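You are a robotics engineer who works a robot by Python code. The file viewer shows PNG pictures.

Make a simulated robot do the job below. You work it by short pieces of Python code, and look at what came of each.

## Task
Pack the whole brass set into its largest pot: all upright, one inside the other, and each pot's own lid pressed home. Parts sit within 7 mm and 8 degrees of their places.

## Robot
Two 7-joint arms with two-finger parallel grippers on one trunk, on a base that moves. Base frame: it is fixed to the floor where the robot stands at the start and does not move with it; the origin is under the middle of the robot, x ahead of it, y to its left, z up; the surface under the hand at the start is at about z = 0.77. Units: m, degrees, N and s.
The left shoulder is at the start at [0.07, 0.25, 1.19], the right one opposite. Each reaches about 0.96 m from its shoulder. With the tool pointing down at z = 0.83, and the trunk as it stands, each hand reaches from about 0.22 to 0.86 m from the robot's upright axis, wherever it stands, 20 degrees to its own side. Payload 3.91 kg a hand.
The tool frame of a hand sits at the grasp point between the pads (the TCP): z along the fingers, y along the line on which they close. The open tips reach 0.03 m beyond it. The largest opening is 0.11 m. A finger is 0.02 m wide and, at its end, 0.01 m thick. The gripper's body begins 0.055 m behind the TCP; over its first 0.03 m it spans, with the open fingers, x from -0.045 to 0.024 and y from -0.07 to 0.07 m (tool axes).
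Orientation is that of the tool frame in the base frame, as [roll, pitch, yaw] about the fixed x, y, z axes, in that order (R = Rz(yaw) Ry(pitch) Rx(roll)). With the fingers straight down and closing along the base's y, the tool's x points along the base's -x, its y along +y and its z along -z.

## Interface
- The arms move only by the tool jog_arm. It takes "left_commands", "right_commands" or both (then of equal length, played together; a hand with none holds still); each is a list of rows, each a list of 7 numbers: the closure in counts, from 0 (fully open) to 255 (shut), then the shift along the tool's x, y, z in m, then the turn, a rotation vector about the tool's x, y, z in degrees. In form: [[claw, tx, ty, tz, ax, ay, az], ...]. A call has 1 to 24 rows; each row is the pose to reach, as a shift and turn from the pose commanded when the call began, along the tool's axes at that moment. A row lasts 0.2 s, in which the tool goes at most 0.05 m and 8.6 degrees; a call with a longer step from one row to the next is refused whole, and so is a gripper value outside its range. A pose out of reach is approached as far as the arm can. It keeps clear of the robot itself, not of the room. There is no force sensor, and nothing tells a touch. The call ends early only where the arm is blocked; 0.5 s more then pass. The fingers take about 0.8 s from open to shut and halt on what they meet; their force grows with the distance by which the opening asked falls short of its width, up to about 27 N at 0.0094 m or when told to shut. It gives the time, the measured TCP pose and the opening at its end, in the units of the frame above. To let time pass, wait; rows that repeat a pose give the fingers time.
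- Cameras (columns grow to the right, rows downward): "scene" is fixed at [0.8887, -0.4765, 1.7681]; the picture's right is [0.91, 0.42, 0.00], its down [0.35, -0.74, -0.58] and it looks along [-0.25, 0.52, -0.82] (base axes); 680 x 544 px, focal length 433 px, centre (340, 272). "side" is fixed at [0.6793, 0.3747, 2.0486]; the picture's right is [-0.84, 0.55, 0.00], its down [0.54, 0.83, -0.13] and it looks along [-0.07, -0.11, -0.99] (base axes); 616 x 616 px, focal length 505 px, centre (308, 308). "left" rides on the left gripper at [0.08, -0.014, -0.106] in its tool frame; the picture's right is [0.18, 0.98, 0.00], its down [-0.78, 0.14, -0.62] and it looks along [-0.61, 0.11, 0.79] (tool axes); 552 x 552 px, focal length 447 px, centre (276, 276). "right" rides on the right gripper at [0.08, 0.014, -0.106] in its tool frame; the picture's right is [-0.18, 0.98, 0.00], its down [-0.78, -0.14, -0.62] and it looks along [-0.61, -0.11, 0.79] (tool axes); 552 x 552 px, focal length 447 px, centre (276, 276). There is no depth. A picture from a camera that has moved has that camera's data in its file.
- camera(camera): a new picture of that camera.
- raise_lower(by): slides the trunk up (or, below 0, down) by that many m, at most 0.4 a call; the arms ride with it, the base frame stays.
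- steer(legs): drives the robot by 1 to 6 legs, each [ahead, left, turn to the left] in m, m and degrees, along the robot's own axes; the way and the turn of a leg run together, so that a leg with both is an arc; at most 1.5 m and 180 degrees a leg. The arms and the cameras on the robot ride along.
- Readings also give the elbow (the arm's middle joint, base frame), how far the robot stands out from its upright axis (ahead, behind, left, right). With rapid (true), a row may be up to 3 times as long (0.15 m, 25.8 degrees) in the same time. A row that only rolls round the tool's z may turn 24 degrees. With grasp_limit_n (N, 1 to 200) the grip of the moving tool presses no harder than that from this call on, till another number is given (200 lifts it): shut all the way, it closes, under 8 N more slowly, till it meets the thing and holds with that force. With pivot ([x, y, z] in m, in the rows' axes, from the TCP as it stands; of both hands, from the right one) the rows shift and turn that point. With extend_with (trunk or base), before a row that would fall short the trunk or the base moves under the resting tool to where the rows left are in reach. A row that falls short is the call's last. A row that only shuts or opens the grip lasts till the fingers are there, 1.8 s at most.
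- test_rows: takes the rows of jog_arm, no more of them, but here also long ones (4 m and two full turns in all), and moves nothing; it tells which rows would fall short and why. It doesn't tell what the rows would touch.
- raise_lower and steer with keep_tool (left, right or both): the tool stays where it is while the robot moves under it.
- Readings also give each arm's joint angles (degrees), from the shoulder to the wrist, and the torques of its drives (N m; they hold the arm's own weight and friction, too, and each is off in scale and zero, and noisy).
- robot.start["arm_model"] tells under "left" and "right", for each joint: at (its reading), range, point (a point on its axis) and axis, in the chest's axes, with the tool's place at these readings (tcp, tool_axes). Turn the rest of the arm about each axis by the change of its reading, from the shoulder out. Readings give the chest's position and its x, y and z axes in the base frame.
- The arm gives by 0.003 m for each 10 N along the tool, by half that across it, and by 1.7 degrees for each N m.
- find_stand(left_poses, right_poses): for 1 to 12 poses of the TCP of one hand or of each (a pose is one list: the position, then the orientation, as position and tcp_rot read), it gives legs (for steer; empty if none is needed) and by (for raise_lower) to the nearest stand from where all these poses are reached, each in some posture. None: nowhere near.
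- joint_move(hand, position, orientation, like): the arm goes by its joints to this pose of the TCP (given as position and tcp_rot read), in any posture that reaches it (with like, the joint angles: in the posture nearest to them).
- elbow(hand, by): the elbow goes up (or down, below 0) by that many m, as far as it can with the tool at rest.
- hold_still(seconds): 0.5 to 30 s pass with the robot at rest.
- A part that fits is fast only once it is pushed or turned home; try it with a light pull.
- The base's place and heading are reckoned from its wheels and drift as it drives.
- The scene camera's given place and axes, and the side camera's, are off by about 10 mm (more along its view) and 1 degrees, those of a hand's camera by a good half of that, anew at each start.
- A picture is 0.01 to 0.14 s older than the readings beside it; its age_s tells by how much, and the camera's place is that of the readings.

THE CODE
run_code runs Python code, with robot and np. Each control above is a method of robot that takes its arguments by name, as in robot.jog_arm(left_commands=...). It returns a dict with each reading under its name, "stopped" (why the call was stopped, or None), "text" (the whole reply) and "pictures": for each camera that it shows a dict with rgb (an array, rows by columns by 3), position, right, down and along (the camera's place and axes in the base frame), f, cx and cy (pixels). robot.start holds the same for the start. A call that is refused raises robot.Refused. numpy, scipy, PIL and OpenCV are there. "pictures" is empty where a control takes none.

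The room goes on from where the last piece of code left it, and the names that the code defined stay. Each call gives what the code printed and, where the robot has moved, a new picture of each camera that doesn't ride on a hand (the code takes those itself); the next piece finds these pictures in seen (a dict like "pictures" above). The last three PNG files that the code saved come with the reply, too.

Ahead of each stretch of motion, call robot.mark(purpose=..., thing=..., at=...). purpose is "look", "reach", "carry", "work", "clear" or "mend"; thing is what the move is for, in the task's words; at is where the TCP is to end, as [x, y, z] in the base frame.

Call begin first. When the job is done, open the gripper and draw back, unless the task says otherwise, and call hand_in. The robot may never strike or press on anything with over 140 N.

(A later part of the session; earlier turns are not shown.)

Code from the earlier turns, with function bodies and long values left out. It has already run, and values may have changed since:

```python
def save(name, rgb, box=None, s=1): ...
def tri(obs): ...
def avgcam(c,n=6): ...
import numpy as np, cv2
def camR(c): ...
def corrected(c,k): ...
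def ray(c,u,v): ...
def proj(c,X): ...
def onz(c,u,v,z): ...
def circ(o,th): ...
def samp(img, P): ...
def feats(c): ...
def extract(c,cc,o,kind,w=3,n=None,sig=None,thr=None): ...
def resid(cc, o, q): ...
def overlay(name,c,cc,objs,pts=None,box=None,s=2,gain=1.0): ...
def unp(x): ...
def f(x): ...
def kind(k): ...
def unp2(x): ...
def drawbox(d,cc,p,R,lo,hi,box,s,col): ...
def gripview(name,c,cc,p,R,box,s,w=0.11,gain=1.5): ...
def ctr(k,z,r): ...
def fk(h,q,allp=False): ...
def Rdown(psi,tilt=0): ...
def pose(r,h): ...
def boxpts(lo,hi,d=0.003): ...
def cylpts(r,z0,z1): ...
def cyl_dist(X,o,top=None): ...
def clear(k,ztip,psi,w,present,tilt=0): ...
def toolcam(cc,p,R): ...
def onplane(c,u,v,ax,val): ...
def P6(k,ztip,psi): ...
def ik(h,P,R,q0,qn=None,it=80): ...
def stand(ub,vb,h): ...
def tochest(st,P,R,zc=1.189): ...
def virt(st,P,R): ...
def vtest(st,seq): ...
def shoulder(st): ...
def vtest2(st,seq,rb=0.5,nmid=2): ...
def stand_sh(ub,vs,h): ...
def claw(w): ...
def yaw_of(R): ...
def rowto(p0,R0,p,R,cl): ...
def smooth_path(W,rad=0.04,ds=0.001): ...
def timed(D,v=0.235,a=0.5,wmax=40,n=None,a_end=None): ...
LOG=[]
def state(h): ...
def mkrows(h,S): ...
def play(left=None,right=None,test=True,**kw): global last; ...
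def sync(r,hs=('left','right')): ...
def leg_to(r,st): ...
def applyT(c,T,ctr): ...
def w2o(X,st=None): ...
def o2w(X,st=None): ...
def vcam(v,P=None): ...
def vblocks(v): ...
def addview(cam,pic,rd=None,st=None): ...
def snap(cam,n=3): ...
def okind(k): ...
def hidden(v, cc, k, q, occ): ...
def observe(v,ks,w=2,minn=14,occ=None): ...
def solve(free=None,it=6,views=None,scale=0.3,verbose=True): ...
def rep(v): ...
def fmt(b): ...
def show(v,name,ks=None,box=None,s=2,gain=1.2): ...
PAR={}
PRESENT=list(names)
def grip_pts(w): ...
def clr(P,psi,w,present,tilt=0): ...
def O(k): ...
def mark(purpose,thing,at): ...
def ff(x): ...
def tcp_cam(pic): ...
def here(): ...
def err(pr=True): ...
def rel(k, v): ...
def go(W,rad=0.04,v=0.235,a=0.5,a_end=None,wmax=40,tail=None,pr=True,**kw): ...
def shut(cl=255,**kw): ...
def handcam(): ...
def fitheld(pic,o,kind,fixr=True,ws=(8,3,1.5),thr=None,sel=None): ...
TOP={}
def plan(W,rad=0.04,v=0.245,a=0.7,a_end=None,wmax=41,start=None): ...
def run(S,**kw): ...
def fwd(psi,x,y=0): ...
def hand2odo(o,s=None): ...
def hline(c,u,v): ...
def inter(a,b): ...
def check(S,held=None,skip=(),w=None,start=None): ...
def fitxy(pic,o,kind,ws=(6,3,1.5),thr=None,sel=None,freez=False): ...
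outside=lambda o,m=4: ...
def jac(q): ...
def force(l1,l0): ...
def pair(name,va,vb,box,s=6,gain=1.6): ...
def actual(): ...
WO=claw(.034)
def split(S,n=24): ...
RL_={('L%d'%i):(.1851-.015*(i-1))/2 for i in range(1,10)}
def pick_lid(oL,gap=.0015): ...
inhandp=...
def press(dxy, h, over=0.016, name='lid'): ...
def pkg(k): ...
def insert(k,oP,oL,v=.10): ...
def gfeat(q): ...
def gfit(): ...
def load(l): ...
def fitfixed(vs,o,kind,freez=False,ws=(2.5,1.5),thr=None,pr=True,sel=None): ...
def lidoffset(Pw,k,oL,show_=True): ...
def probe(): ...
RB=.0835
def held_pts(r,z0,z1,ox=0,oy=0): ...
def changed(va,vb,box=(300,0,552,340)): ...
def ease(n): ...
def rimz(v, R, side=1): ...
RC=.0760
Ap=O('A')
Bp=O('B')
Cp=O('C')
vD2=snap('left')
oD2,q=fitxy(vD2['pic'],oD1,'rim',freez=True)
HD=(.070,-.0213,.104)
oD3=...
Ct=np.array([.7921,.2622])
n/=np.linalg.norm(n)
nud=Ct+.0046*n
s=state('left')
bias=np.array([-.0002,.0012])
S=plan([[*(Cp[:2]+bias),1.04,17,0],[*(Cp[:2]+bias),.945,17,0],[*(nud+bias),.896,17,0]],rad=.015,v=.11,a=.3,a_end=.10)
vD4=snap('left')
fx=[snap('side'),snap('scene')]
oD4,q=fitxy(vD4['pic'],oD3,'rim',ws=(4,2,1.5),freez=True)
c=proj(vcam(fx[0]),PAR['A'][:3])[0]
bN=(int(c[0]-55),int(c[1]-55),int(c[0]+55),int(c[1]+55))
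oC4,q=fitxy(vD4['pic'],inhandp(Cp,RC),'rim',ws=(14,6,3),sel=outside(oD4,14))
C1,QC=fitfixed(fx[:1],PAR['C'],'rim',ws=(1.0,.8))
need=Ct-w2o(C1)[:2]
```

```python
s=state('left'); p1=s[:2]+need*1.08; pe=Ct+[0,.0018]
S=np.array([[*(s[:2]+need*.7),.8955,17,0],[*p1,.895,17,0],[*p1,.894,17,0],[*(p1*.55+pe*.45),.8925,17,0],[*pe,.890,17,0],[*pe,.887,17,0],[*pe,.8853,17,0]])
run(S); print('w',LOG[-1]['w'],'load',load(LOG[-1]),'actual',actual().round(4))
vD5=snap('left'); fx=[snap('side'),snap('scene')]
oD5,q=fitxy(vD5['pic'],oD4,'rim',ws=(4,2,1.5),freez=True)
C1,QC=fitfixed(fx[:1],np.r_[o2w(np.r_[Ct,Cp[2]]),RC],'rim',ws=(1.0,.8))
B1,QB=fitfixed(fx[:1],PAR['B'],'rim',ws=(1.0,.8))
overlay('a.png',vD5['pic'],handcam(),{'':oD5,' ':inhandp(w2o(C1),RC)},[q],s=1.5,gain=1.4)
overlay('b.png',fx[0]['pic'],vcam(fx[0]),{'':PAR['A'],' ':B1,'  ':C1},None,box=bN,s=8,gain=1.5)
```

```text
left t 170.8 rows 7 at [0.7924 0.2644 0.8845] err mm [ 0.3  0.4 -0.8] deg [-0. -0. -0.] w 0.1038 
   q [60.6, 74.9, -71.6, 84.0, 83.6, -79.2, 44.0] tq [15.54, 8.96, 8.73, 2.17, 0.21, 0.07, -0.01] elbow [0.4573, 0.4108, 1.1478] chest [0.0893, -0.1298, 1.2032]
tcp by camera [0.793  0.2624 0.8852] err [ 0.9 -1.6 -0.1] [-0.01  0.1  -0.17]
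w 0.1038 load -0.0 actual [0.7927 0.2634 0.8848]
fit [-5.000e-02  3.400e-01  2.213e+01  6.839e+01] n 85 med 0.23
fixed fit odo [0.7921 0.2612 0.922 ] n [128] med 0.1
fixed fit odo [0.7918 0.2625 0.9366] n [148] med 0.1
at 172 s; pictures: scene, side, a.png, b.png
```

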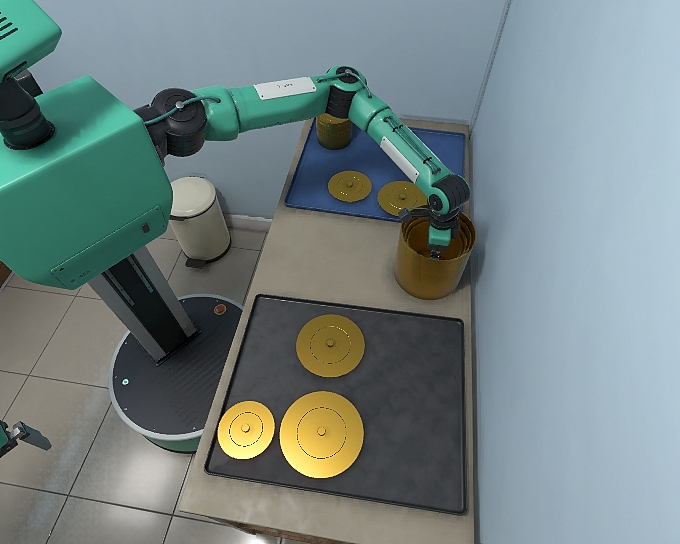

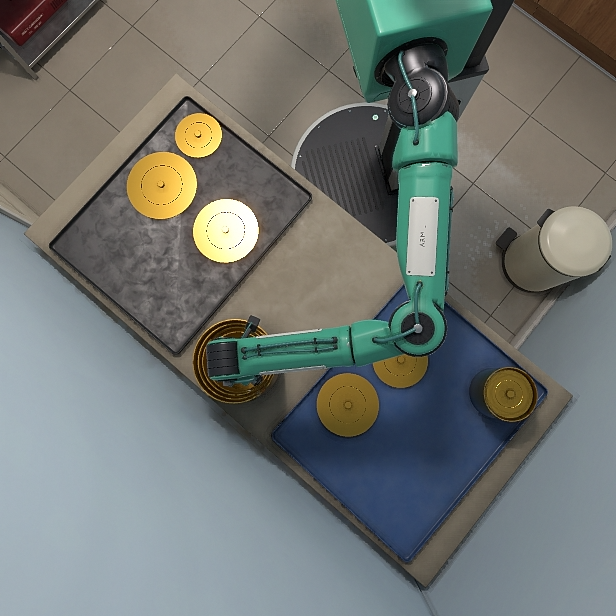

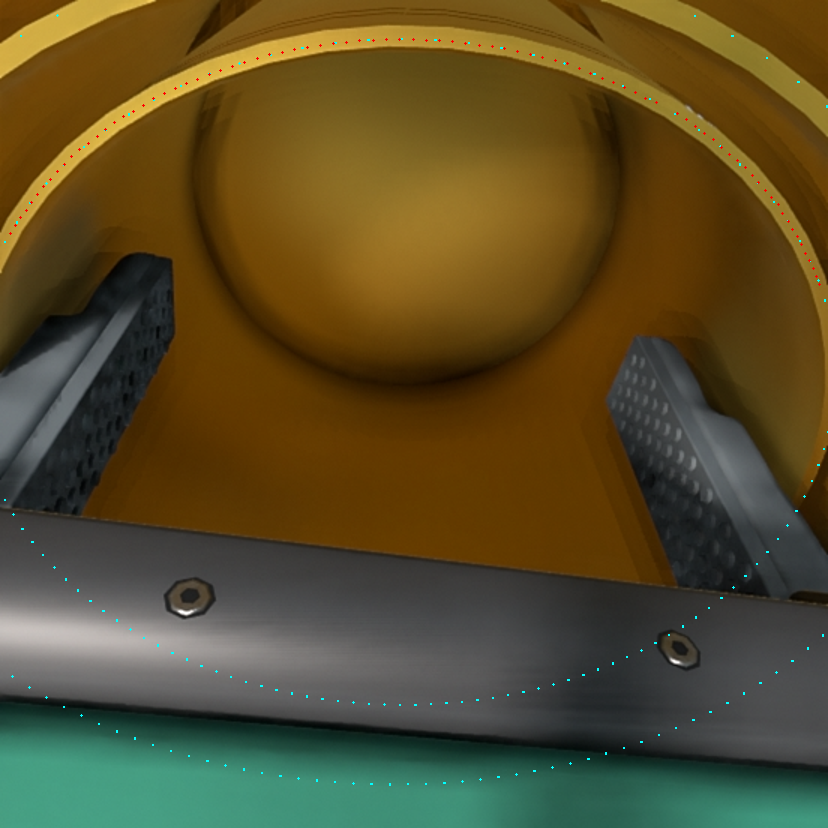

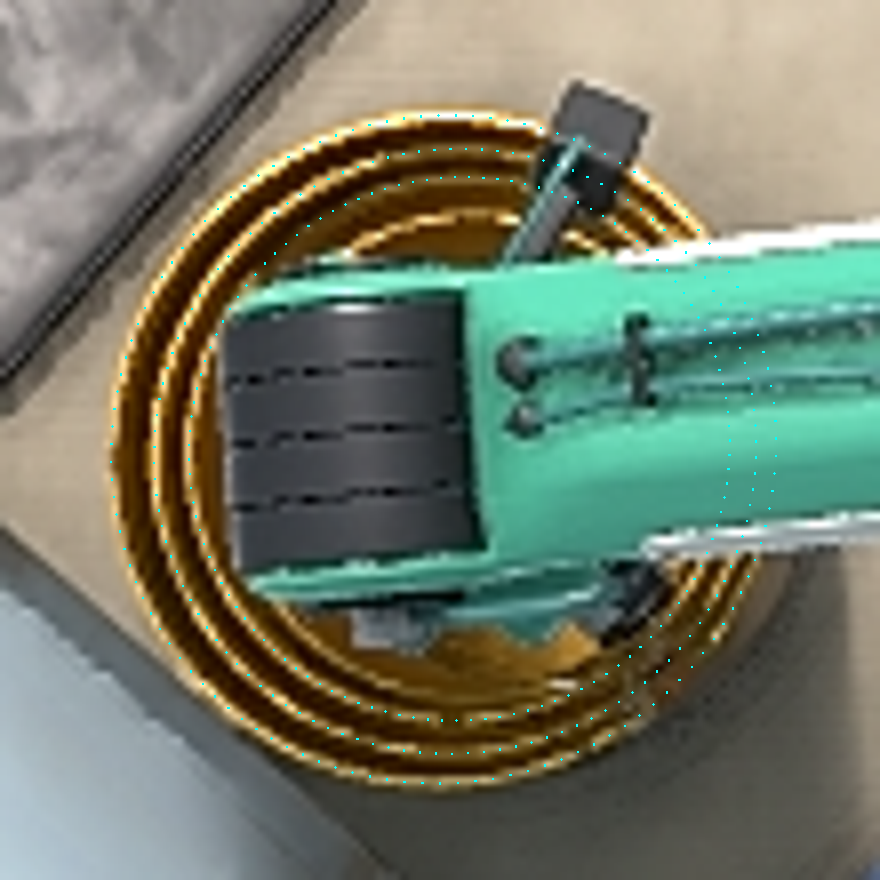

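```python
PAR['B']=B1; PAR['C']=C1; Bp=O('B'); Cp=O('C')
for i,l in enumerate(LOG):
    R=np.array(l['R']); psi=np.degrees(np.arctan2(-R[1,0],-R[0,0]))
    if l['h']=='left' and i>len(LOG)-62: print(i,round(l['t'],1),np.round(l['p'],3),round(psi),l['w'],np.round(l['q']).astype(int))
print(WO, TOP, RL_)
```

```text
18 36.4 [0.588 0.613 0.846] 42 0.0152 [ 49 103 -92  70 116 -55  19]
19 37.1 [0.587 0.611 0.844] 42 0.0156 [ 49 103 -92  70 117 -54  19]
20 38.5 [0.588 0.611 0.896] 42 0.0156 [ 49 107 -85  73 113 -61  21]
21 43.4 [ 0.8   -0.087  0.92 ] 22 0.0156 [ 64  39 -62  85  69 -98  80]
22 45.2 [ 0.8   -0.084  0.848] 22 0.0156 [ 59  38 -64  81  65 -92  78]
23 45.7 [ 0.8   -0.084  0.848] 22 0.0335 [ 59  38 -64  81  65 -92  78]
24 50.9 [0.338 0.548 0.85 ] 100 0.0337 [  52  130 -114  105  109  -34   78]
25 52.7 [0.337 0.548 0.813] 100 0.0157 [  54  126 -119  103  108  -30   79]
26 57.9 [ 0.799 -0.085  0.886] 22 0.0158 [ 60  38 -62  84  66 -96  79]
27 59.9 [ 0.799 -0.085  0.862] 22 0.0158 [ 59  38 -62  82  65 -93  78]
28 63.4 [ 0.893 -0.258  0.951] 22 0.0154 [ 78   7 -63  38  62 -95  67]
29 65.1 [ 0.894 -0.258  0.865] 22 0.0154 [ 73   4 -65  29  61 -86  63]
30 65.6 [ 0.893 -0.258  0.865] 22 0.0339 [ 73   4 -65  29  61 -86  63]
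31 71.1 [0.35  0.378 0.844] 22 0.0338 [  36  126 -105  131   67  -25   56]
32 72.7 [0.351 0.379 0.814] 22 0.0164 [  39  122 -109  129   61  -25   61]
33 78.2 [ 0.894 -0.258  0.904] 22 0.0164 [ 75   6 -64  34  62 -90  65]
34 80.1 [ 0.894 -0.257  0.881] 22 0.0164 [ 74   4 -64  30  60 -87  63]
35 81.9 [ 0.849 -0.262  0.974] 22 0.0164 [  76   12  -63   54   64 -100   77]
36 87.9 [0.463 0.661 0.99 ] 22 0.0164 [ 64 124 -90  79 109 -72  -7]
37 89.8 [0.462 0.662 0.884] 22 0.0164 [  70  119 -106   76  110  -60   -8]
38 90.4 [0.463 0.662 0.883] 22 0.0337 [  70  118 -106   76  110  -60   -8]
39 95.3 [ 0.499 -0.059  0.844] 22 0.0338 [ 56  53 -84 134  61 -89 120]
40 97.6 [ 0.501 -0.06   0.813] 22 0.0161 [ 53  52 -85 130  57 -86 119]
41 102.1 [0.466 0.663 0.928] 22 0.0161 [ 67 121 -99  77 109 -65  -8]
42 103.6 [0.465 0.663 0.908] 22 0.0161 [  68  120 -102   77  109  -63   -8]
43 104.8 [0.463 0.662 0.9  ] 22 0.0161 [  70  119 -104   76  109  -62   -8]
44 105.3 [0.463 0.663 0.9  ] 22 0.0161 [  70  119 -104   76  109  -62   -8]
45 106.0 [0.463 0.662 0.9  ] 23 0.0161 [  70  119 -104   76  109  -62   -8]
46 108.9 [0.307 0.666 1.023] 22 0.0161 [ 68 143 -94  88 108 -74 -18]
47 110.9 [0.306 0.667 0.902] 22 0.0161 [  77  138 -109   85  103  -63  -16]
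48 111.5 [0.306 0.667 0.902] 22 0.0337 [  77  138 -109   85  103  -63  -16]
49 114.1 [0.666 0.668 0.986] 18 0.0341 [ 64  94 -73  46  97 -85 -12]
50 116.0 [0.664 0.669 0.914] 17 0.0021 [ 58  92 -81  44 108 -75 -15]
51 117.5 [0.665 0.668 0.963] 17 0.0021 [ 61  94 -75  46 101 -81 -13]
52 122.0 [0.815 0.188 1.109] 17 0.0021 [  80   66  -60   85   83 -110   52]
53 124.0 [0.814 0.189 0.982] 17 0.0021 [ 66  68 -62  87  81 -95  52]
54 124.6 [0.814 0.188 0.982] 17 0.0026 [ 67  68 -62  86  81 -96  52]
55 124.9 [0.814 0.188 0.982] 17 0.0025 [ 67  68 -62  86  81 -96  52]
56 125.2 [0.814 0.188 0.982] 17 0.0025 [ 67  68 -62  86  81 -96  52]
57 125.5 [0.814 0.188 0.982] 17 0.0025 [ 67  68 -62  86  81 -96  52]
58 126.7 [0.814 0.19  0.982] 17 0.0043 [ 66  68 -62  87  81 -96  52]
59 127.0 [0.814 0.19  0.982] 17 0.0043 [ 66  68 -62  87  81 -95  52]
60 127.3 [0.814 0.19  0.982] 17 0.0043 [ 66  68 -62  87  81 -95  52]
61 128.1 [0.814 0.188 0.983] 17 0.0037 [ 67  68 -62  87  81 -96  52]
62 129.0 [0.813 0.19  0.981] 17 0.0033 [ 66  68 -62  86  81 -95  51]
63 129.7 [0.814 0.189 0.983] 17 0.0003 [ 66  68 -62  86  81 -96  51]
64 131.4 [0.842 0.111 0.967] 17 0.0339 [ 70  58 -66  82  78 -96  56]
65 133.1 [0.841 0.111 0.919] 17 0.0021 [ 65  58 -66  81  77 -90  56]
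66 136.4 [0.77  0.33  1.112] 17 0.0021 [  78   82  -60   85   86 -107   38]
67 139.5 [0.77  0.329 0.969] 17 0.0021 [ 63  84 -66  86  87 -88  38]
68 140.4 [0.772 0.327 0.969] 17 0.0045 [ 63  84 -66  86  87 -87  38]
69 140.6 [0.772 0.327 0.969] 17 0.0045 [ 63  84 -66  86  88 -87  38]
70 140.9 [0.772 0.328 0.969] 17 0.0045 [ 63  84 -66  86  88 -87  38]
71 141.3 [0.772 0.328 0.969] 17 0.004 [ 63  84 -66  86  88 -87  38]
72 142.2 [0.772 0.329 0.97 ] 17 0.0001 [ 63  84 -66  86  87 -88  38]
73 146.2 [ 0.924 -0.12   0.945] 17 0.0839 [ 79  24 -74  48  74 -92  57]
74 152.4 [ 0.925 -0.122  0.88 ] 17 0.1038 [ 74  22 -73  43  72 -86  55]
75 153.7 [ 0.925 -0.122  0.895] 17 0.1038 [ 75  22 -73  45  72 -88  56]
76 159.7 [0.792 0.267 1.076] 17 0.1038 [  77   77  -64   86   86 -103   44]
77 165.6 [0.794 0.263 0.894] 17 0.1038 [ 60  75 -69  85  83 -81  44]
78 170.8 [0.792 0.264 0.884] 17 0.1038 [ 61  75 -72  84  84 -79  44]
176.1818181818182 {} {'L1': 0.09255, 'L2': 0.08504999999999999, 'L3': 0.07755, 'L4': 0.07005, 'L5': 0.06255, 'L6': 0.055049999999999995, 'L7': 0.047549999999999995, 'L8': 0.040049999999999995, 'L9': 0.032549999999999996}
at 172 s; pictures: none, as the robot has not moved
```

```python
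PRESENT.remove('D')
s=state('left')
mark('clear','fourth largest pot',[s[0],s[1],1.0])
shut(claw(.085))
L5p=O('L5'); print(L5p)
S=plan([[s[0],s[1],1.035,17,WO],[.66,-.07,.97,10,WO],[L5p[0],L5p[1],.905,5,WO],[L5p[0],L5p[1],.845,5,WO]],rad=[0,.045,.08,.04,0],v=.245,a=.6,a_end=.25)
print(S.round(3)); check(S[4:],start=S[3])
```

```text
left t 172.8 rows 1 at [0.7934 0.2629 0.8861] err mm [ 1.3 -1.1  0.8] deg [-0.09  0.29 -0.1 ] w 0.0849 
   q [60.6, 74.9, -71.5, 84.0, 83.7, -79.2, 44.0] tq [14.87, 9.76, 8.92, 2.4, 0.07, 0.03, -0.03] elbow [0.4573, 0.4108, 1.1478] chest [0.0895, -0.1299, 1.2032]
[ 0.57433232 -0.32140751  0.78060763]
[[ 7.92000e-01  2.64000e-01  8.99000e-01  1.70000e+01  6.90710e+01]
 [ 7.92000e-01  2.64000e-01  9.37000e-01  1.70000e+01  9.88860e+01]
 [ 7.92000e-01  2.64000e-01  9.86000e-01  1.70000e+01  1.37409e+02]
 [ 7.85000e-01  2.46000e-01  1.02600e+00  1.66150e+01  1.72270e+02]
 [ 7.67000e-01  2.01000e-01  1.02300e+00  1.56760e+01  1.76182e+02]
 [ 7.49000e-01  1.56000e-01  1.01400e+00  1.47410e+01  1.76182e+02]
 [ 7.32000e-01  1.12000e-01  1.00500e+00  1.38050e+01  1.76182e+02]
 [ 7.14000e-01  6.70000e-02  9.97000e-01  1.28700e+01  1.76182e+02]
 [ 6.97000e-01  2.20000e-02  9.88000e-01  1.19350e+01  1.76182e+02]
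 [ 6.79000e-01 -2.20000e-02  9.79000e-01  1.10010e+01  1.76182e+02]
 [ 6.62000e-01 -6.70000e-02  9.69000e-01  1.00790e+01  1.76182e+02]
 [ 6.46000e-01 -1.12000e-01  9.59000e-01  9.17100e+00  1.76182e+02]
 [ 6.30000e-01 -1.57000e-01  9.48000e-01  8.27500e+00  1.76182e+02]
 [ 6.15000e-01 -2.02000e-01  9.36000e-01  7.38300e+00  1.76182e+02]
 [ 6.00000e-01 -2.46000e-01  9.24000e-01  6.49200e+00  1.76182e+02]
 [ 5.86000e-01 -2.88000e-01  9.13000e-01  5.65600e+00  1.76182e+02]
 [ 5.76000e-01 -3.15000e-01  8.93000e-01  5.12300e+00  1.76182e+02]
 [ 5.74000e-01 -3.21000e-01  8.68000e-01  5.00100e+00  1.76182e+02]
 [ 5.74000e-01 -3.21000e-01  8.51000e-01  5.00000e+00  1.76182e+02]
 [ 5.74000e-01 -3.21000e-01  8.45000e-01  5.00000e+00  1.76182e+02]]
rows 16 clearance ['L5 26 mm @16', 'A 32 mm @3', 'L1 67 mm @16', 'back 93 mm @1']
at 173 s; pictures: scene, side
```

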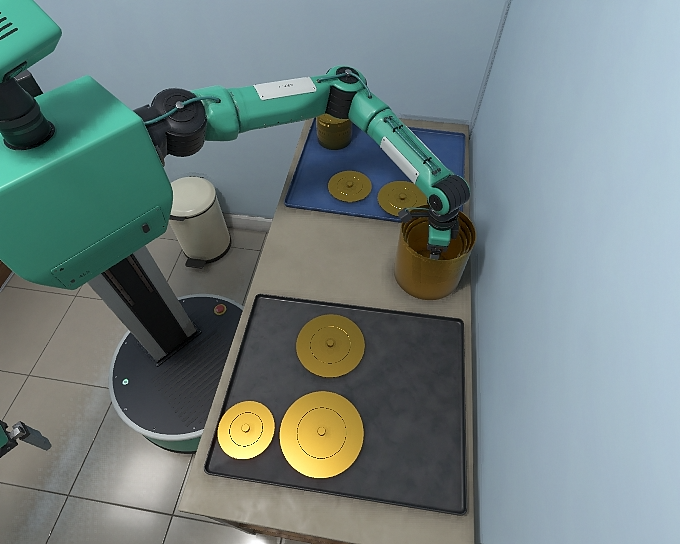

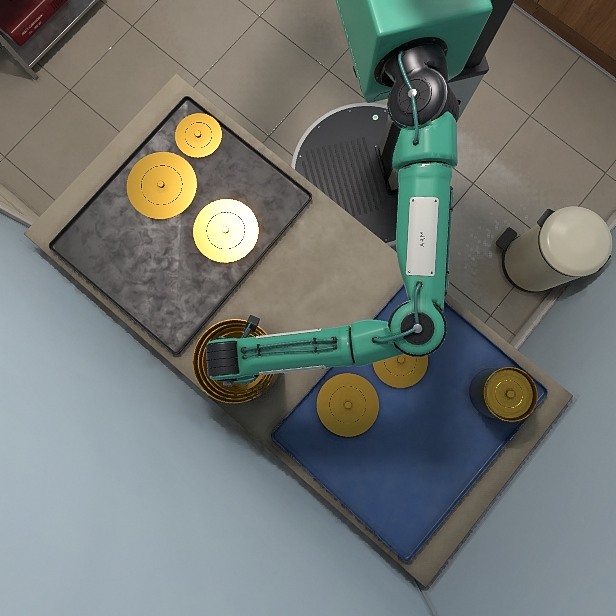

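```python
mark('reach',"fifth pot's lid",L5p+[0,0,.0315])
run(S)
v=snap('left'); fx=[snap('side'),snap('scene')]
oL,q=fitxy(v['pic'],inhandp(L5p,PAR['L5'][3]),'lid',freez=True); print('pred',(inhandp(L5p,PAR['L5'][3])*1000).round(1))
overlay('a.png',v['pic'],handcam(),{'':oL},[q],s=1.5,gain=1.2)
A1,QA=fitfixed(fx[:1],PAR['A'],'rim',ws=(1.2,1.0)); B1,QB=fitfixed(fx[:1],PAR['B'],'rim',ws=(1.2,1.0)); C1,QC=fitfixed(fx[:1],PAR['C'],'rim',ws=(1.2,1.0))
D1,QD=fitfixed(fx[:1],np.r_[o2w([.7927,.2634,.9069]),PAR['D'][3]],'rim',ws=(1.2,1.0))
overlay('b.png',fx[0]['pic'],vcam(fx[0]),{'':A1,' ':B1,'  ':C1,'   ':D1},[QD[0]],box=bN,s=8,gain=1.3)
```

```text
left t 177.9 rows 20 at [ 0.5755 -0.321   0.8444] err mm [ 1.2  0.4 -0.6] deg [ 0.22 -0.18  0.3 ] w 0.0337 
   q [64.5, 14.8, -83.1, 94.3, 65.1, -91.8, 101.6] tq [23.48, -2.06, 8.5, 5.33, 0.19, 0.11, -0.1] elbow [0.5939, 0.0491, 1.0368] chest [0.0888, -0.132, 1.2002]
tcp by camera [ 0.5764 -0.3217  0.8433] err [ 2.1 -0.2 -1.7] [ 0.25 -0.2   0.27]
fit [ -0.7   -0.54 -64.03  63.01] n 234 med 0.1
pred [ -1.6   0.1 -63.2  63. ]
fixed fit odo [0.7927 0.2617 0.9511] n [200] med 0.1
fixed fit odo [0.792  0.2624 0.9366] n [200] med 0.1
fixed fit odo [0.7922 0.2613 0.922 ] n [192] med 0.1
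fixed fit odo [0.7921 0.263  0.9069] n [192] med 0.1
at 178 s; pictures: scene, side, a.png, b.png
```

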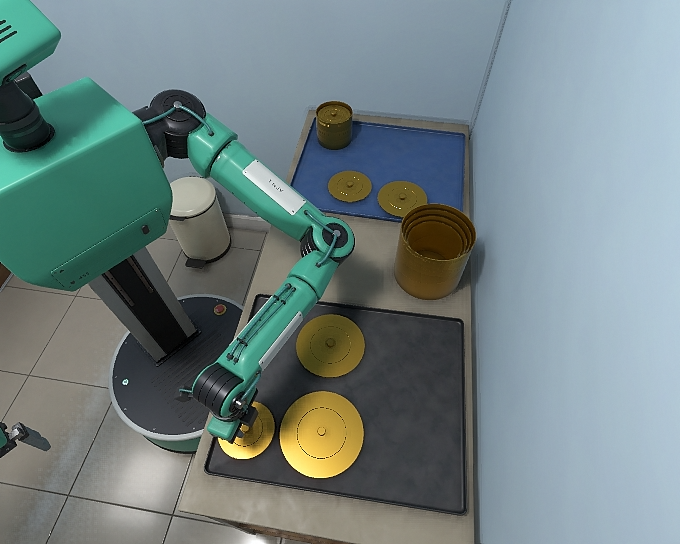

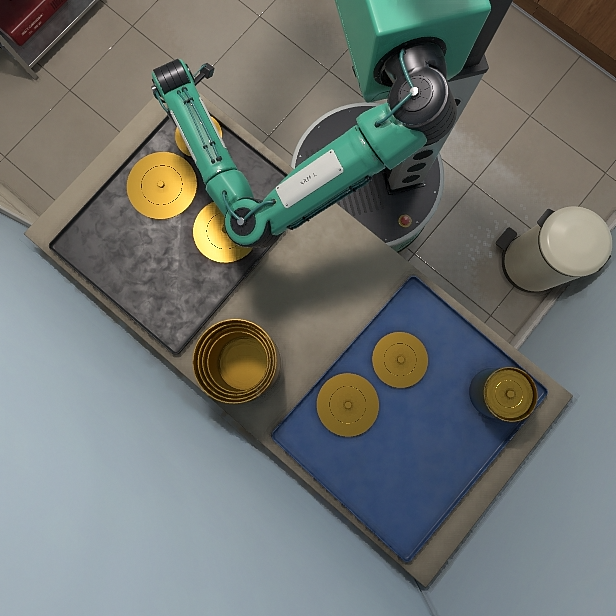

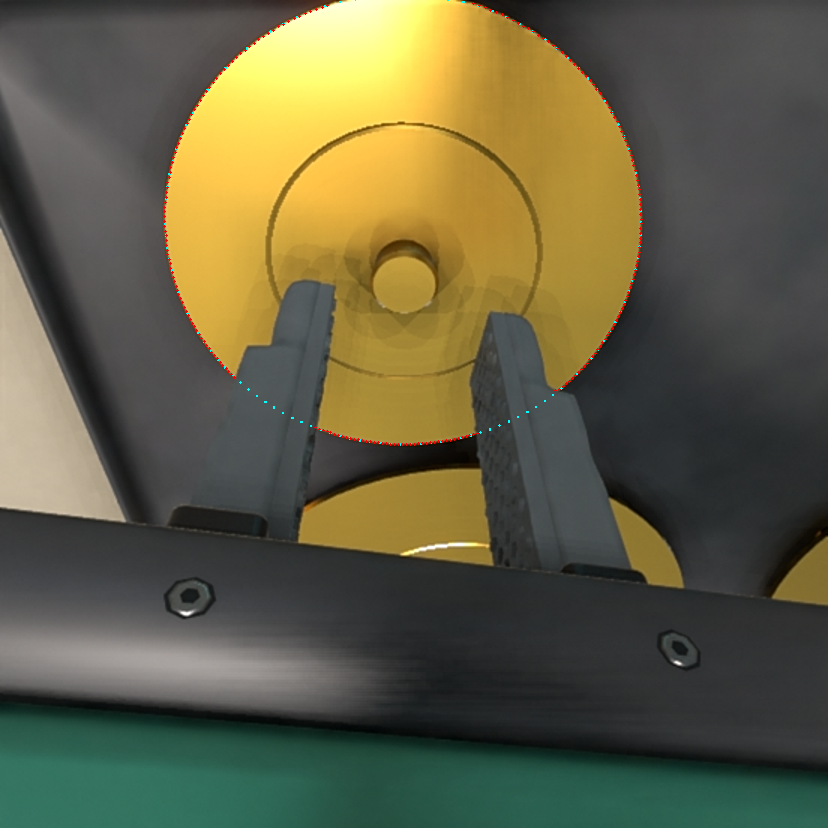

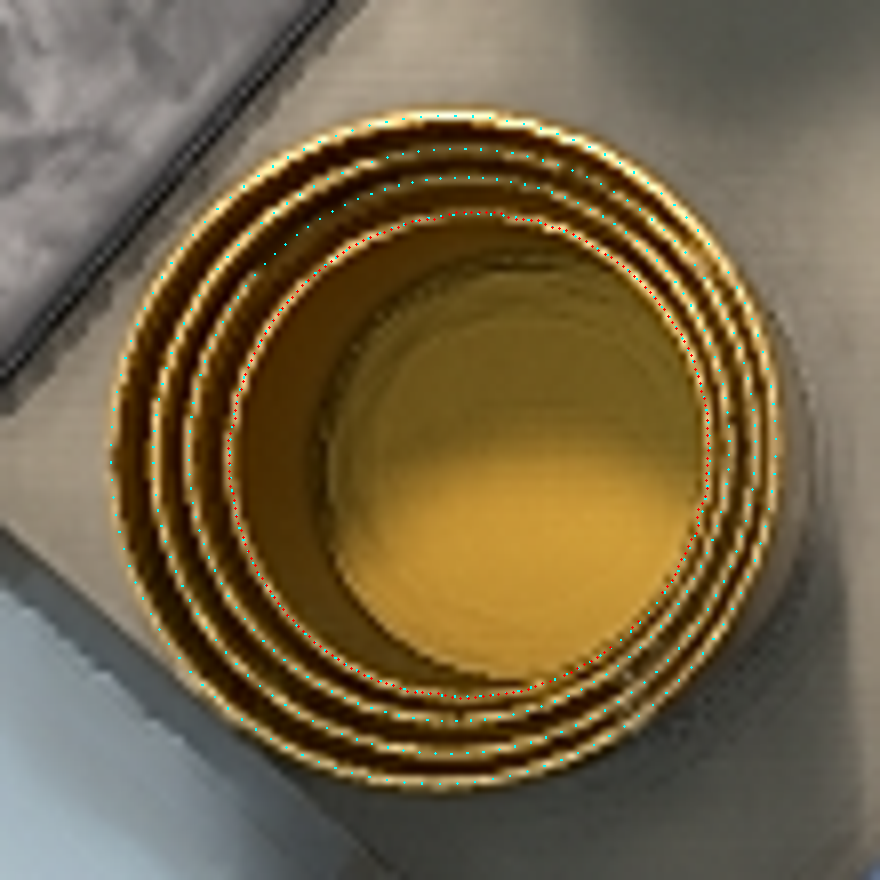

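```python
PAR['A']=A1; PAR['B']=B1; PAR['C']=C1; PAR['D']=D1; Ap,Bp,Cp,Dp=[O(k) for k in 'ABCD']
v,oL,q=pick_lid(oL); print('w',LOG[-1]['w'])
overlay('a.png',v['pic'],handcam(),{'':oL},[q],s=1.5,gain=1.2)
Ep=O('E'); s=state('left'); PS=22
tg=Ep-fwd(PS,oL[0],oL[1])+[0,0,.003-oL[2]+.012]
S=plan([[s[0]+.005,s[1]+.01,.89,5,255],[.635,-.05,.98,10,255],[.60,.30,1.01,16,255],[tg[0],tg[1],tg[2]+.055,PS,255],[*tg,PS,255]],rad=[0,.05,.15,.15,.035,0],v=.37,a=.7,a_end=.25)
print(S[:,:4].round(3), np.linalg.norm(np.diff(S[:,:3],axis=0),axis=1).max())
check(S,held=(.0626,.0315,.040),skip=('L5',),w=.016)
```

```text
left t 179.6 rows 6 at [ 0.5744 -0.3228  0.8116] err mm [ 0.7 -0.8 -0.9] deg [ 0.32 -0.17  0.3 ] w 0.016 
   q [62.6, 14.2, -85.2, 91.6, 63.1, -88.7, 100.6] tq [24.05, -1.94, 8.48, 5.62, 0.14, 0.03, -0.03] elbow [0.5911, 0.0498, 1.0229] chest [0.0878, -0.1307, 1.2019]
tcp by camera [ 0.5755 -0.3234  0.8123] err [ 1.8 -1.4 -0.2] [ 0.28 -0.08  0.35]
held [  0.43   0.17 -31.74  63.01] n 168 med 0.19
w 0.016
[[ 5.7500e-01 -3.2000e-01  8.2700e-01  5.0000e+00]
 [ 5.7800e-01 -3.1100e-01  8.6700e-01  5.0780e+00]
 [ 5.8900e-01 -2.6300e-01  9.0700e-01  5.9290e+00]
 [ 6.0300e-01 -1.9800e-01  9.2900e-01  7.1830e+00]
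 [ 6.1600e-01 -1.3100e-01  9.5100e-01  8.4400e+00]
 [ 6.2300e-01 -6.3000e-02  9.6800e-01  9.6990e+00]
 [ 6.2500e-01  7.0000e-03  9.8200e-01  1.0948e+01]
 [ 6.2200e-01  7.7000e-02  9.9100e-01  1.2176e+01]
 [ 6.1500e-01  1.4700e-01  9.9700e-01  1.3383e+01]
 [ 6.0400e-01  2.1700e-01  1.0020e+00  1.4575e+01]
 [ 5.8300e-01  2.8500e-01  1.0050e+00  1.5720e+01]
 [ 5.5200e-01  3.4900e-01  1.0050e+00  1.6791e+01]
 [ 5.1300e-01  4.0800e-01  1.0020e+00  1.7765e+01]
 [ 4.6900e-01  4.6300e-01  9.9800e-01  1.8671e+01]
 [ 4.2500e-01  5.1700e-01  9.9400e-01  1.9556e+01]
 [ 3.8700e-01  5.6400e-01  9.9100e-01  2.0334e+01]
 [ 3.5400e-01  6.0400e-01  9.8800e-01  2.0995e+01]
 [ 3.2800e-01  6.3800e-01  9.8600e-01  2.1539e+01]
 [ 3.0900e-01  6.6100e-01  9.7300e-01  2.1917e+01]
 [ 3.0500e-01  6.6600e-01  9.5000e-01  2.2000e+01]
 [ 3.0500e-01  6.6600e-01  9.3400e-01  2.2000e+01]
 [ 3.0500e-01  6.6600e-01  9.2800e-01  2.2000e+01]] 0.07093493072904482
rows 22 clearance ['E 7 mm @22', 'L1 11 mm @1', 'A 40 mm @10', 'leftw 99 mm @21']
at 180 s; pictures: scene, side, a.png
```

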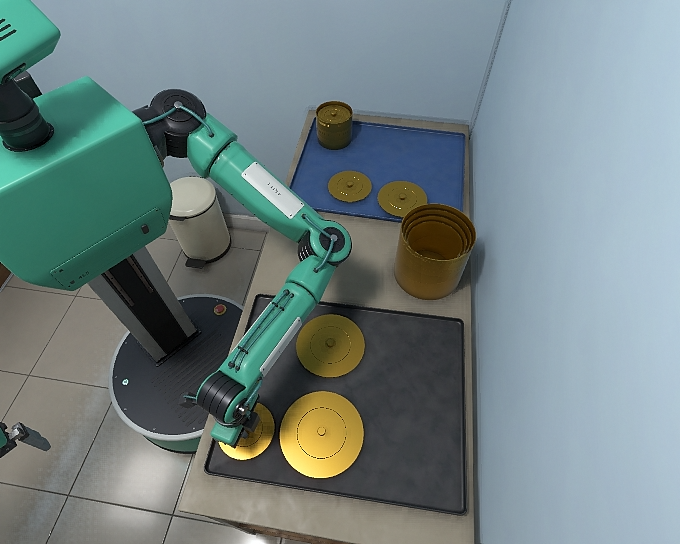

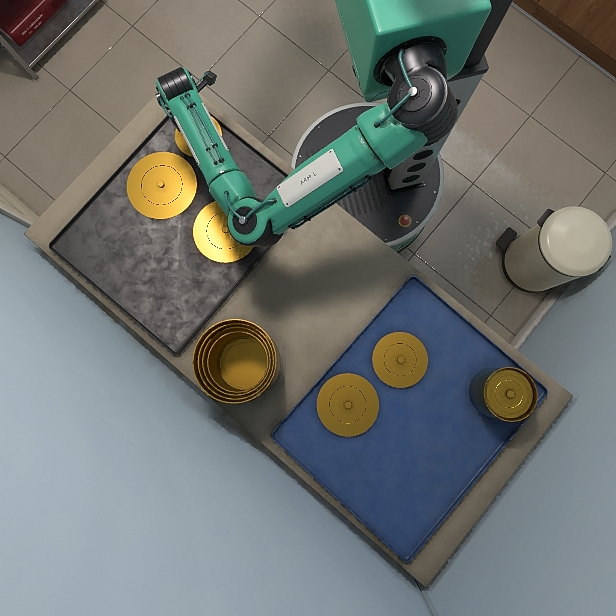

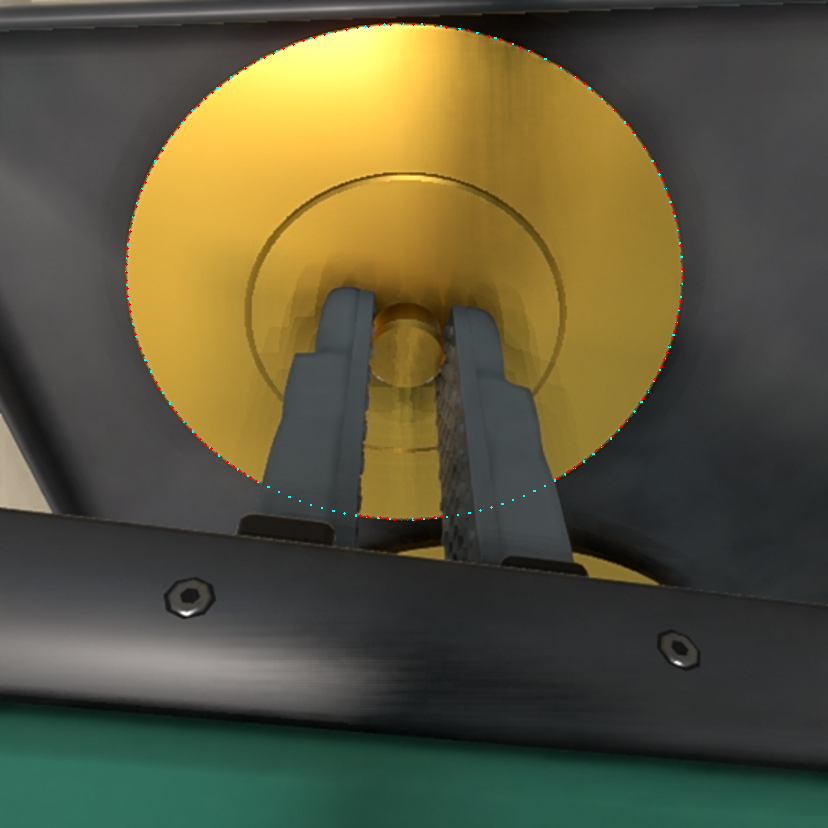

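```python
tg=Ep-fwd(PS,oL[0],oL[1])+[0,0,.003-oL[2]+.016]
S=plan([[s[0]+.002,s[1]+.006,.89,5,255],[.635,-.05,.98,10,255],[.60,.30,1.01,16,255],[tg[0],tg[1],tg[2]+.058,PS,255],[*tg,PS,255]],rad=[0,.05,.15,.15,.035,0],v=.345,a=.7,a_end=.25)
check(S,held=(.0626,.0315,.040),skip=('L5',),w=.016)
assert len(S)<=24
mark('carry',"fifth pot's lid",tg-[0,0,.016])
run(S,rapid=True); PRESENT.remove('L5')
v=snap('left'); oL,q=fitheld(v['pic'],oL,'lid',ws=(3,2,1.5))
overlay('a.png',v['pic'],handcam(),{'':oL,' ':inhandp(Ep,PAR['E'][3])},[q],s=1.5,gain=1.2)
d,d2=lidoffset(PAR['E'],'L5',oL)
```

```text
rows 23 clearance ['E 11 mm @23', 'L1 12 mm @1', 'A 41 mm @11', 'leftw 99 mm @21']
left t 185.3 rows 23 at [0.3023 0.6638 0.934 ] err mm [-2.8 -1.8  1.5] deg [-0.09 -0.04  0.1 ] w 0.016 
   q [79.3, 140.6, -104.4, 86.8, 100.0, -69.4, -16.0] tq [-15.28, 4.12, 8.38, -0.65, 0.17, 0.01, -0.11] elbow [0.0403, 0.4354, 1.2507] chest [0.0859, -0.1285, 1.1984]
tcp by camera [0.3036 0.6633 0.9334] err [-1.5 -2.3  0.9] [-0.05 -0.02  0.1 ]
held [  0.49   0.19 -31.77  63.01] n 154 med 0.2
fixed fit odo [0.3041 0.6643 0.9019] n [125, 100] med 0.1
fixed fit odo [0.3037 0.6647 0.9005] n [124, 101] med 0.1
pot-lid mm: by fixed [  1.3   1.6 -20.2] free z [  1.7   1.2 -18.7] by readings [  2.1   2.  -20.2]
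at 185 s; pictures: scene, side, a.png, b.png
```

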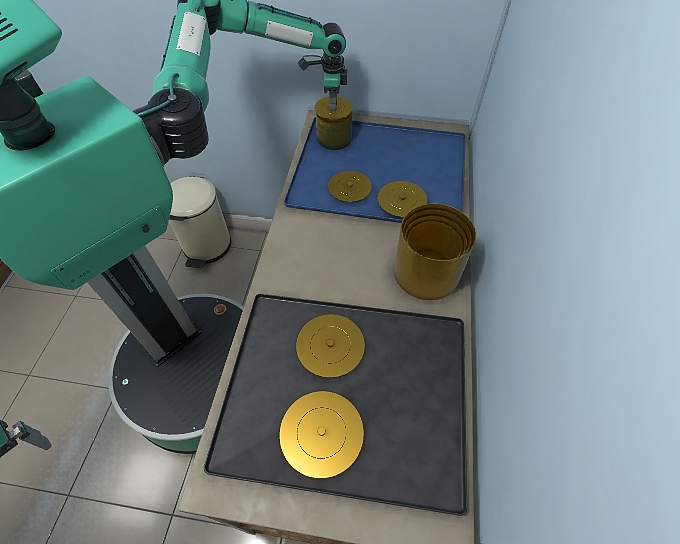

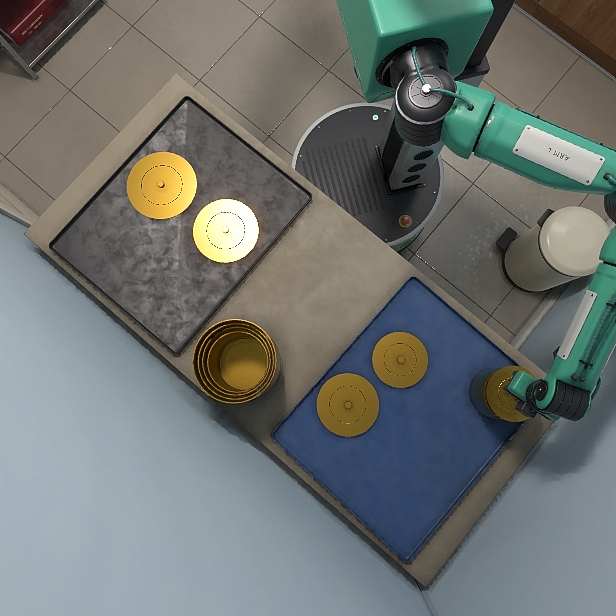

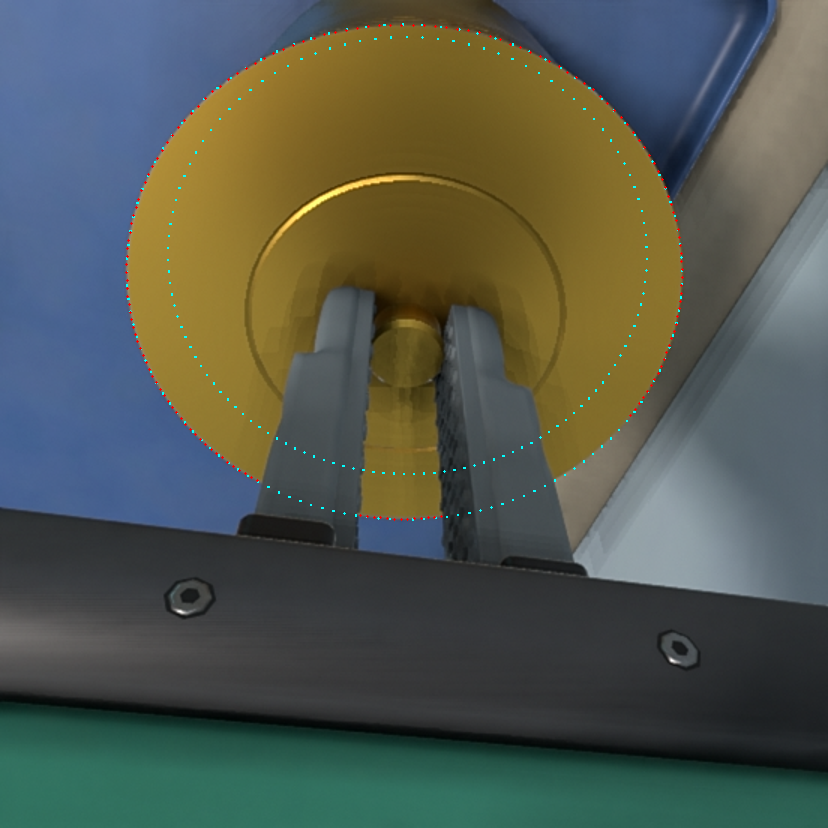

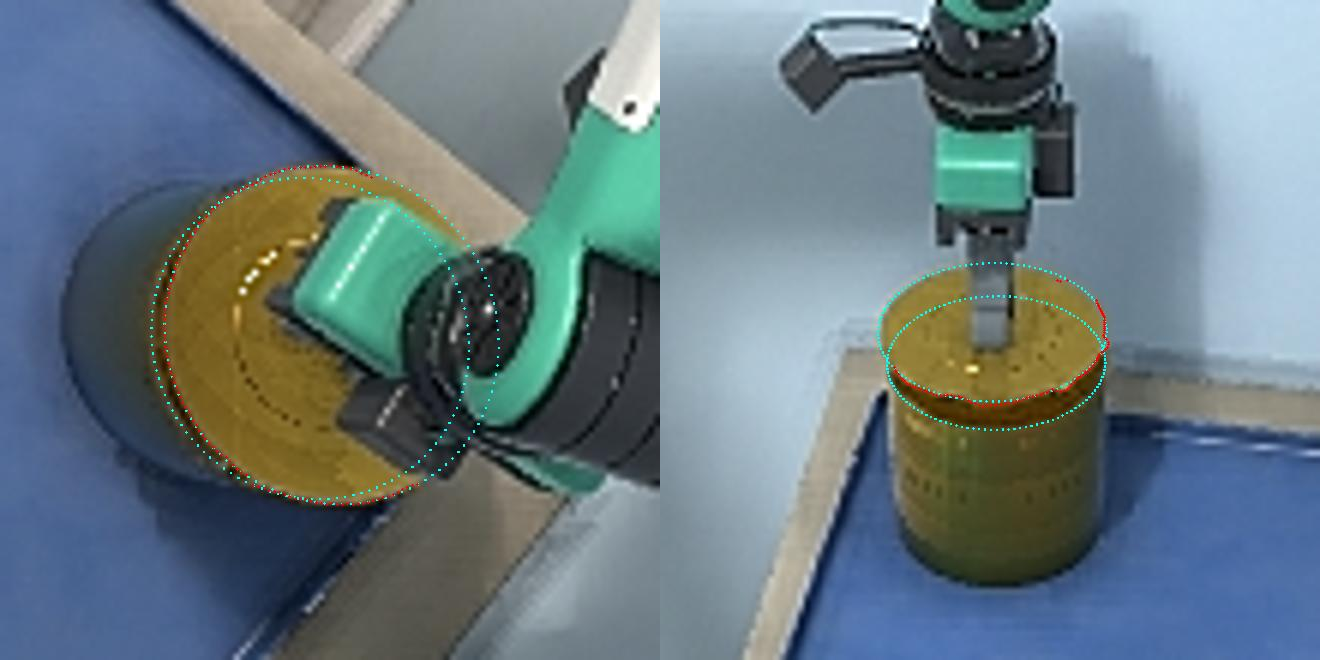

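```python
press(np.array([.0015,.0014,0]),.0182,over=.016,name="fifth pot's lid")
print('load',load(LOG[-1]),'actual',actual().round(4))
v2=snap('left'); oL2,q=fitheld(v2['pic'],np.r_[oL[:2],-.030,oL[3]],'lid',ws=(4,2,1.5))
overlay('a.png',v2['pic'],handcam(),{'':oL2},[q],s=1.5,gain=1.2)
d,d2=lidoffset(PAR['E'],'L5',oL2)
```

```text
left t 187.3 rows 9 at [0.3055 0.666  0.9165] err mm [-1.1 -1.  18.2] deg [ 0.43 -0.26  0.1 ] w 0.016 
   q [81.1, 139.2, -107.2, 85.0, 99.3, -67.5, -16.3] tq [-8.48, -1.81, -6.26, 3.52, 0.7, -0.27, -0.08] elbow [0.0465, 0.4385, 1.2414] chest [0.0845, -0.1323, 1.2007]
tcp by camera [0.3066 0.6656 0.916 ] err [ 0.  -1.4 17.7] [ 0.53 -0.3   0.11]
force -44.70912391578545
load -44.6 actual [0.306  0.6658 0.9162]
held [  0.48   0.2  -31.41  63.01] n 155 med 0.26
fixed fit odo [0.3056 0.6659 0.8848] n [136, 112] med 0.1
fixed fit odo [0.3058 0.6657 0.8854] n [135, 112] med 0.1
pot-lid mm: by fixed [-0.2  0.1 -3.1] free z [-0.4  0.3 -3.6] by readings [-1.  -0.2 -3.1]
at 187 s; pictures: scene, side, a.png, b.png
```

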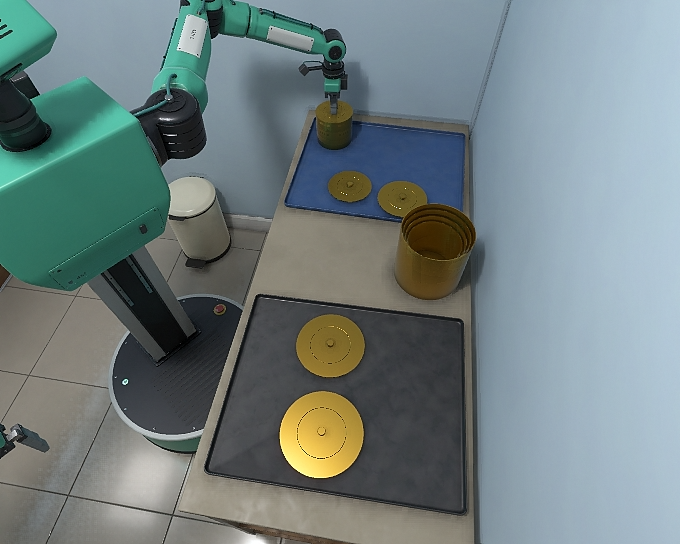

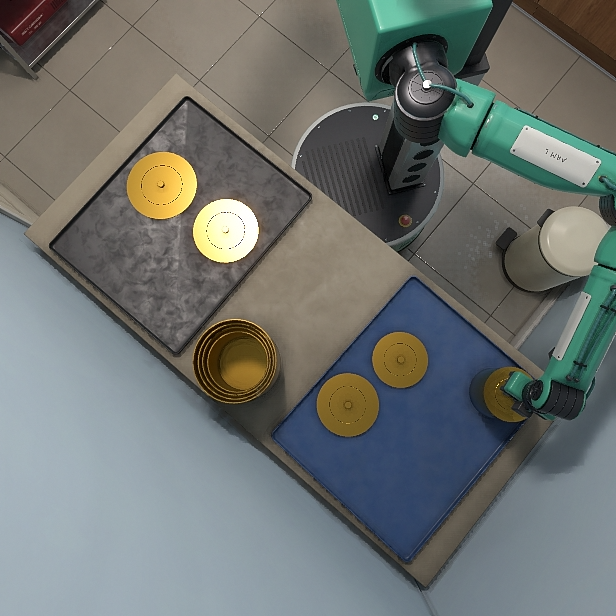

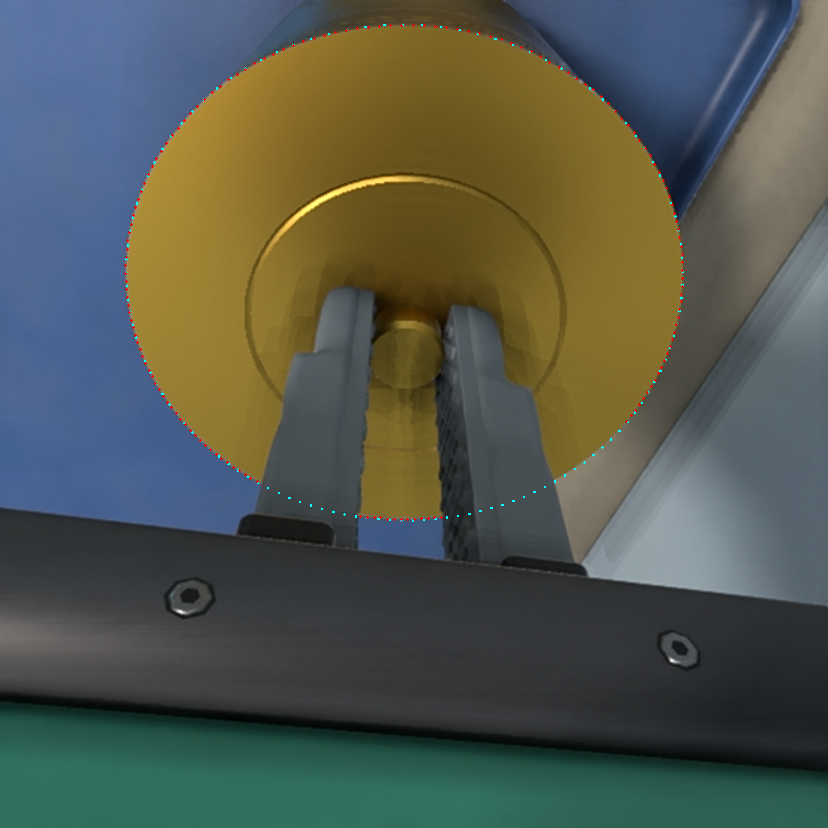

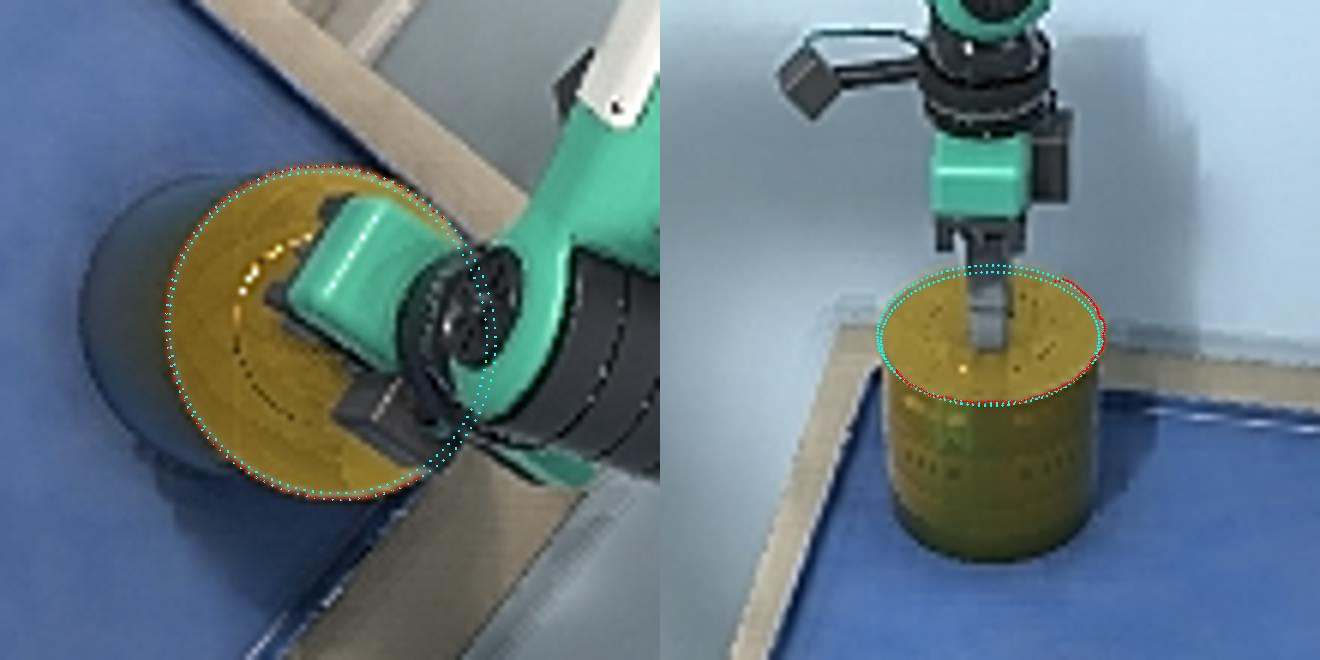

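```python
mark('carry','closed fifth pot with the smaller ones inside',[Dp[0],Dp[1],.926])
s=state('left')
S=np.array([[s[0],s[1],z,PS,255] for z in (.905,.914,.920,.926,.932,.937,.940)])
run(S); print('load',load(LOG[-1]),'w',LOG[-1]['w'])
v3=snap('left'); oL3,q=fitheld(v3['pic'],oL2,'lid',ws=(4,2,1.5))
x=snap('scene'); pair('a.png',fx[1],x,(295,80,375,170),s=7,gain=1.5)
```

```text
left t 189.1 rows 7 at [0.3073 0.6672 0.9412] err mm [0.7 0.2 1.2] deg [-0.09 -0.04  0.  ] w 0.016 
   q [78.5, 140.5, -103.4, 86.6, 100.7, -70.0, -16.0] tq [-15.65, 5.24, 11.58, -1.4, 0.11, 0.06, -0.07] elbow [0.0434, 0.4356, 1.2536] chest [0.0866, -0.1263, 1.2006]
tcp by camera [0.3076 0.6663 0.9402] err [ 1.  -0.7  0.2] [-0.11  0.03 -0.01]
load 8.8 w 0.016
held [  0.48   0.27 -31.38  63.01] n 154 med 0.1
at 189 s; pictures: scene, side, a.png
```

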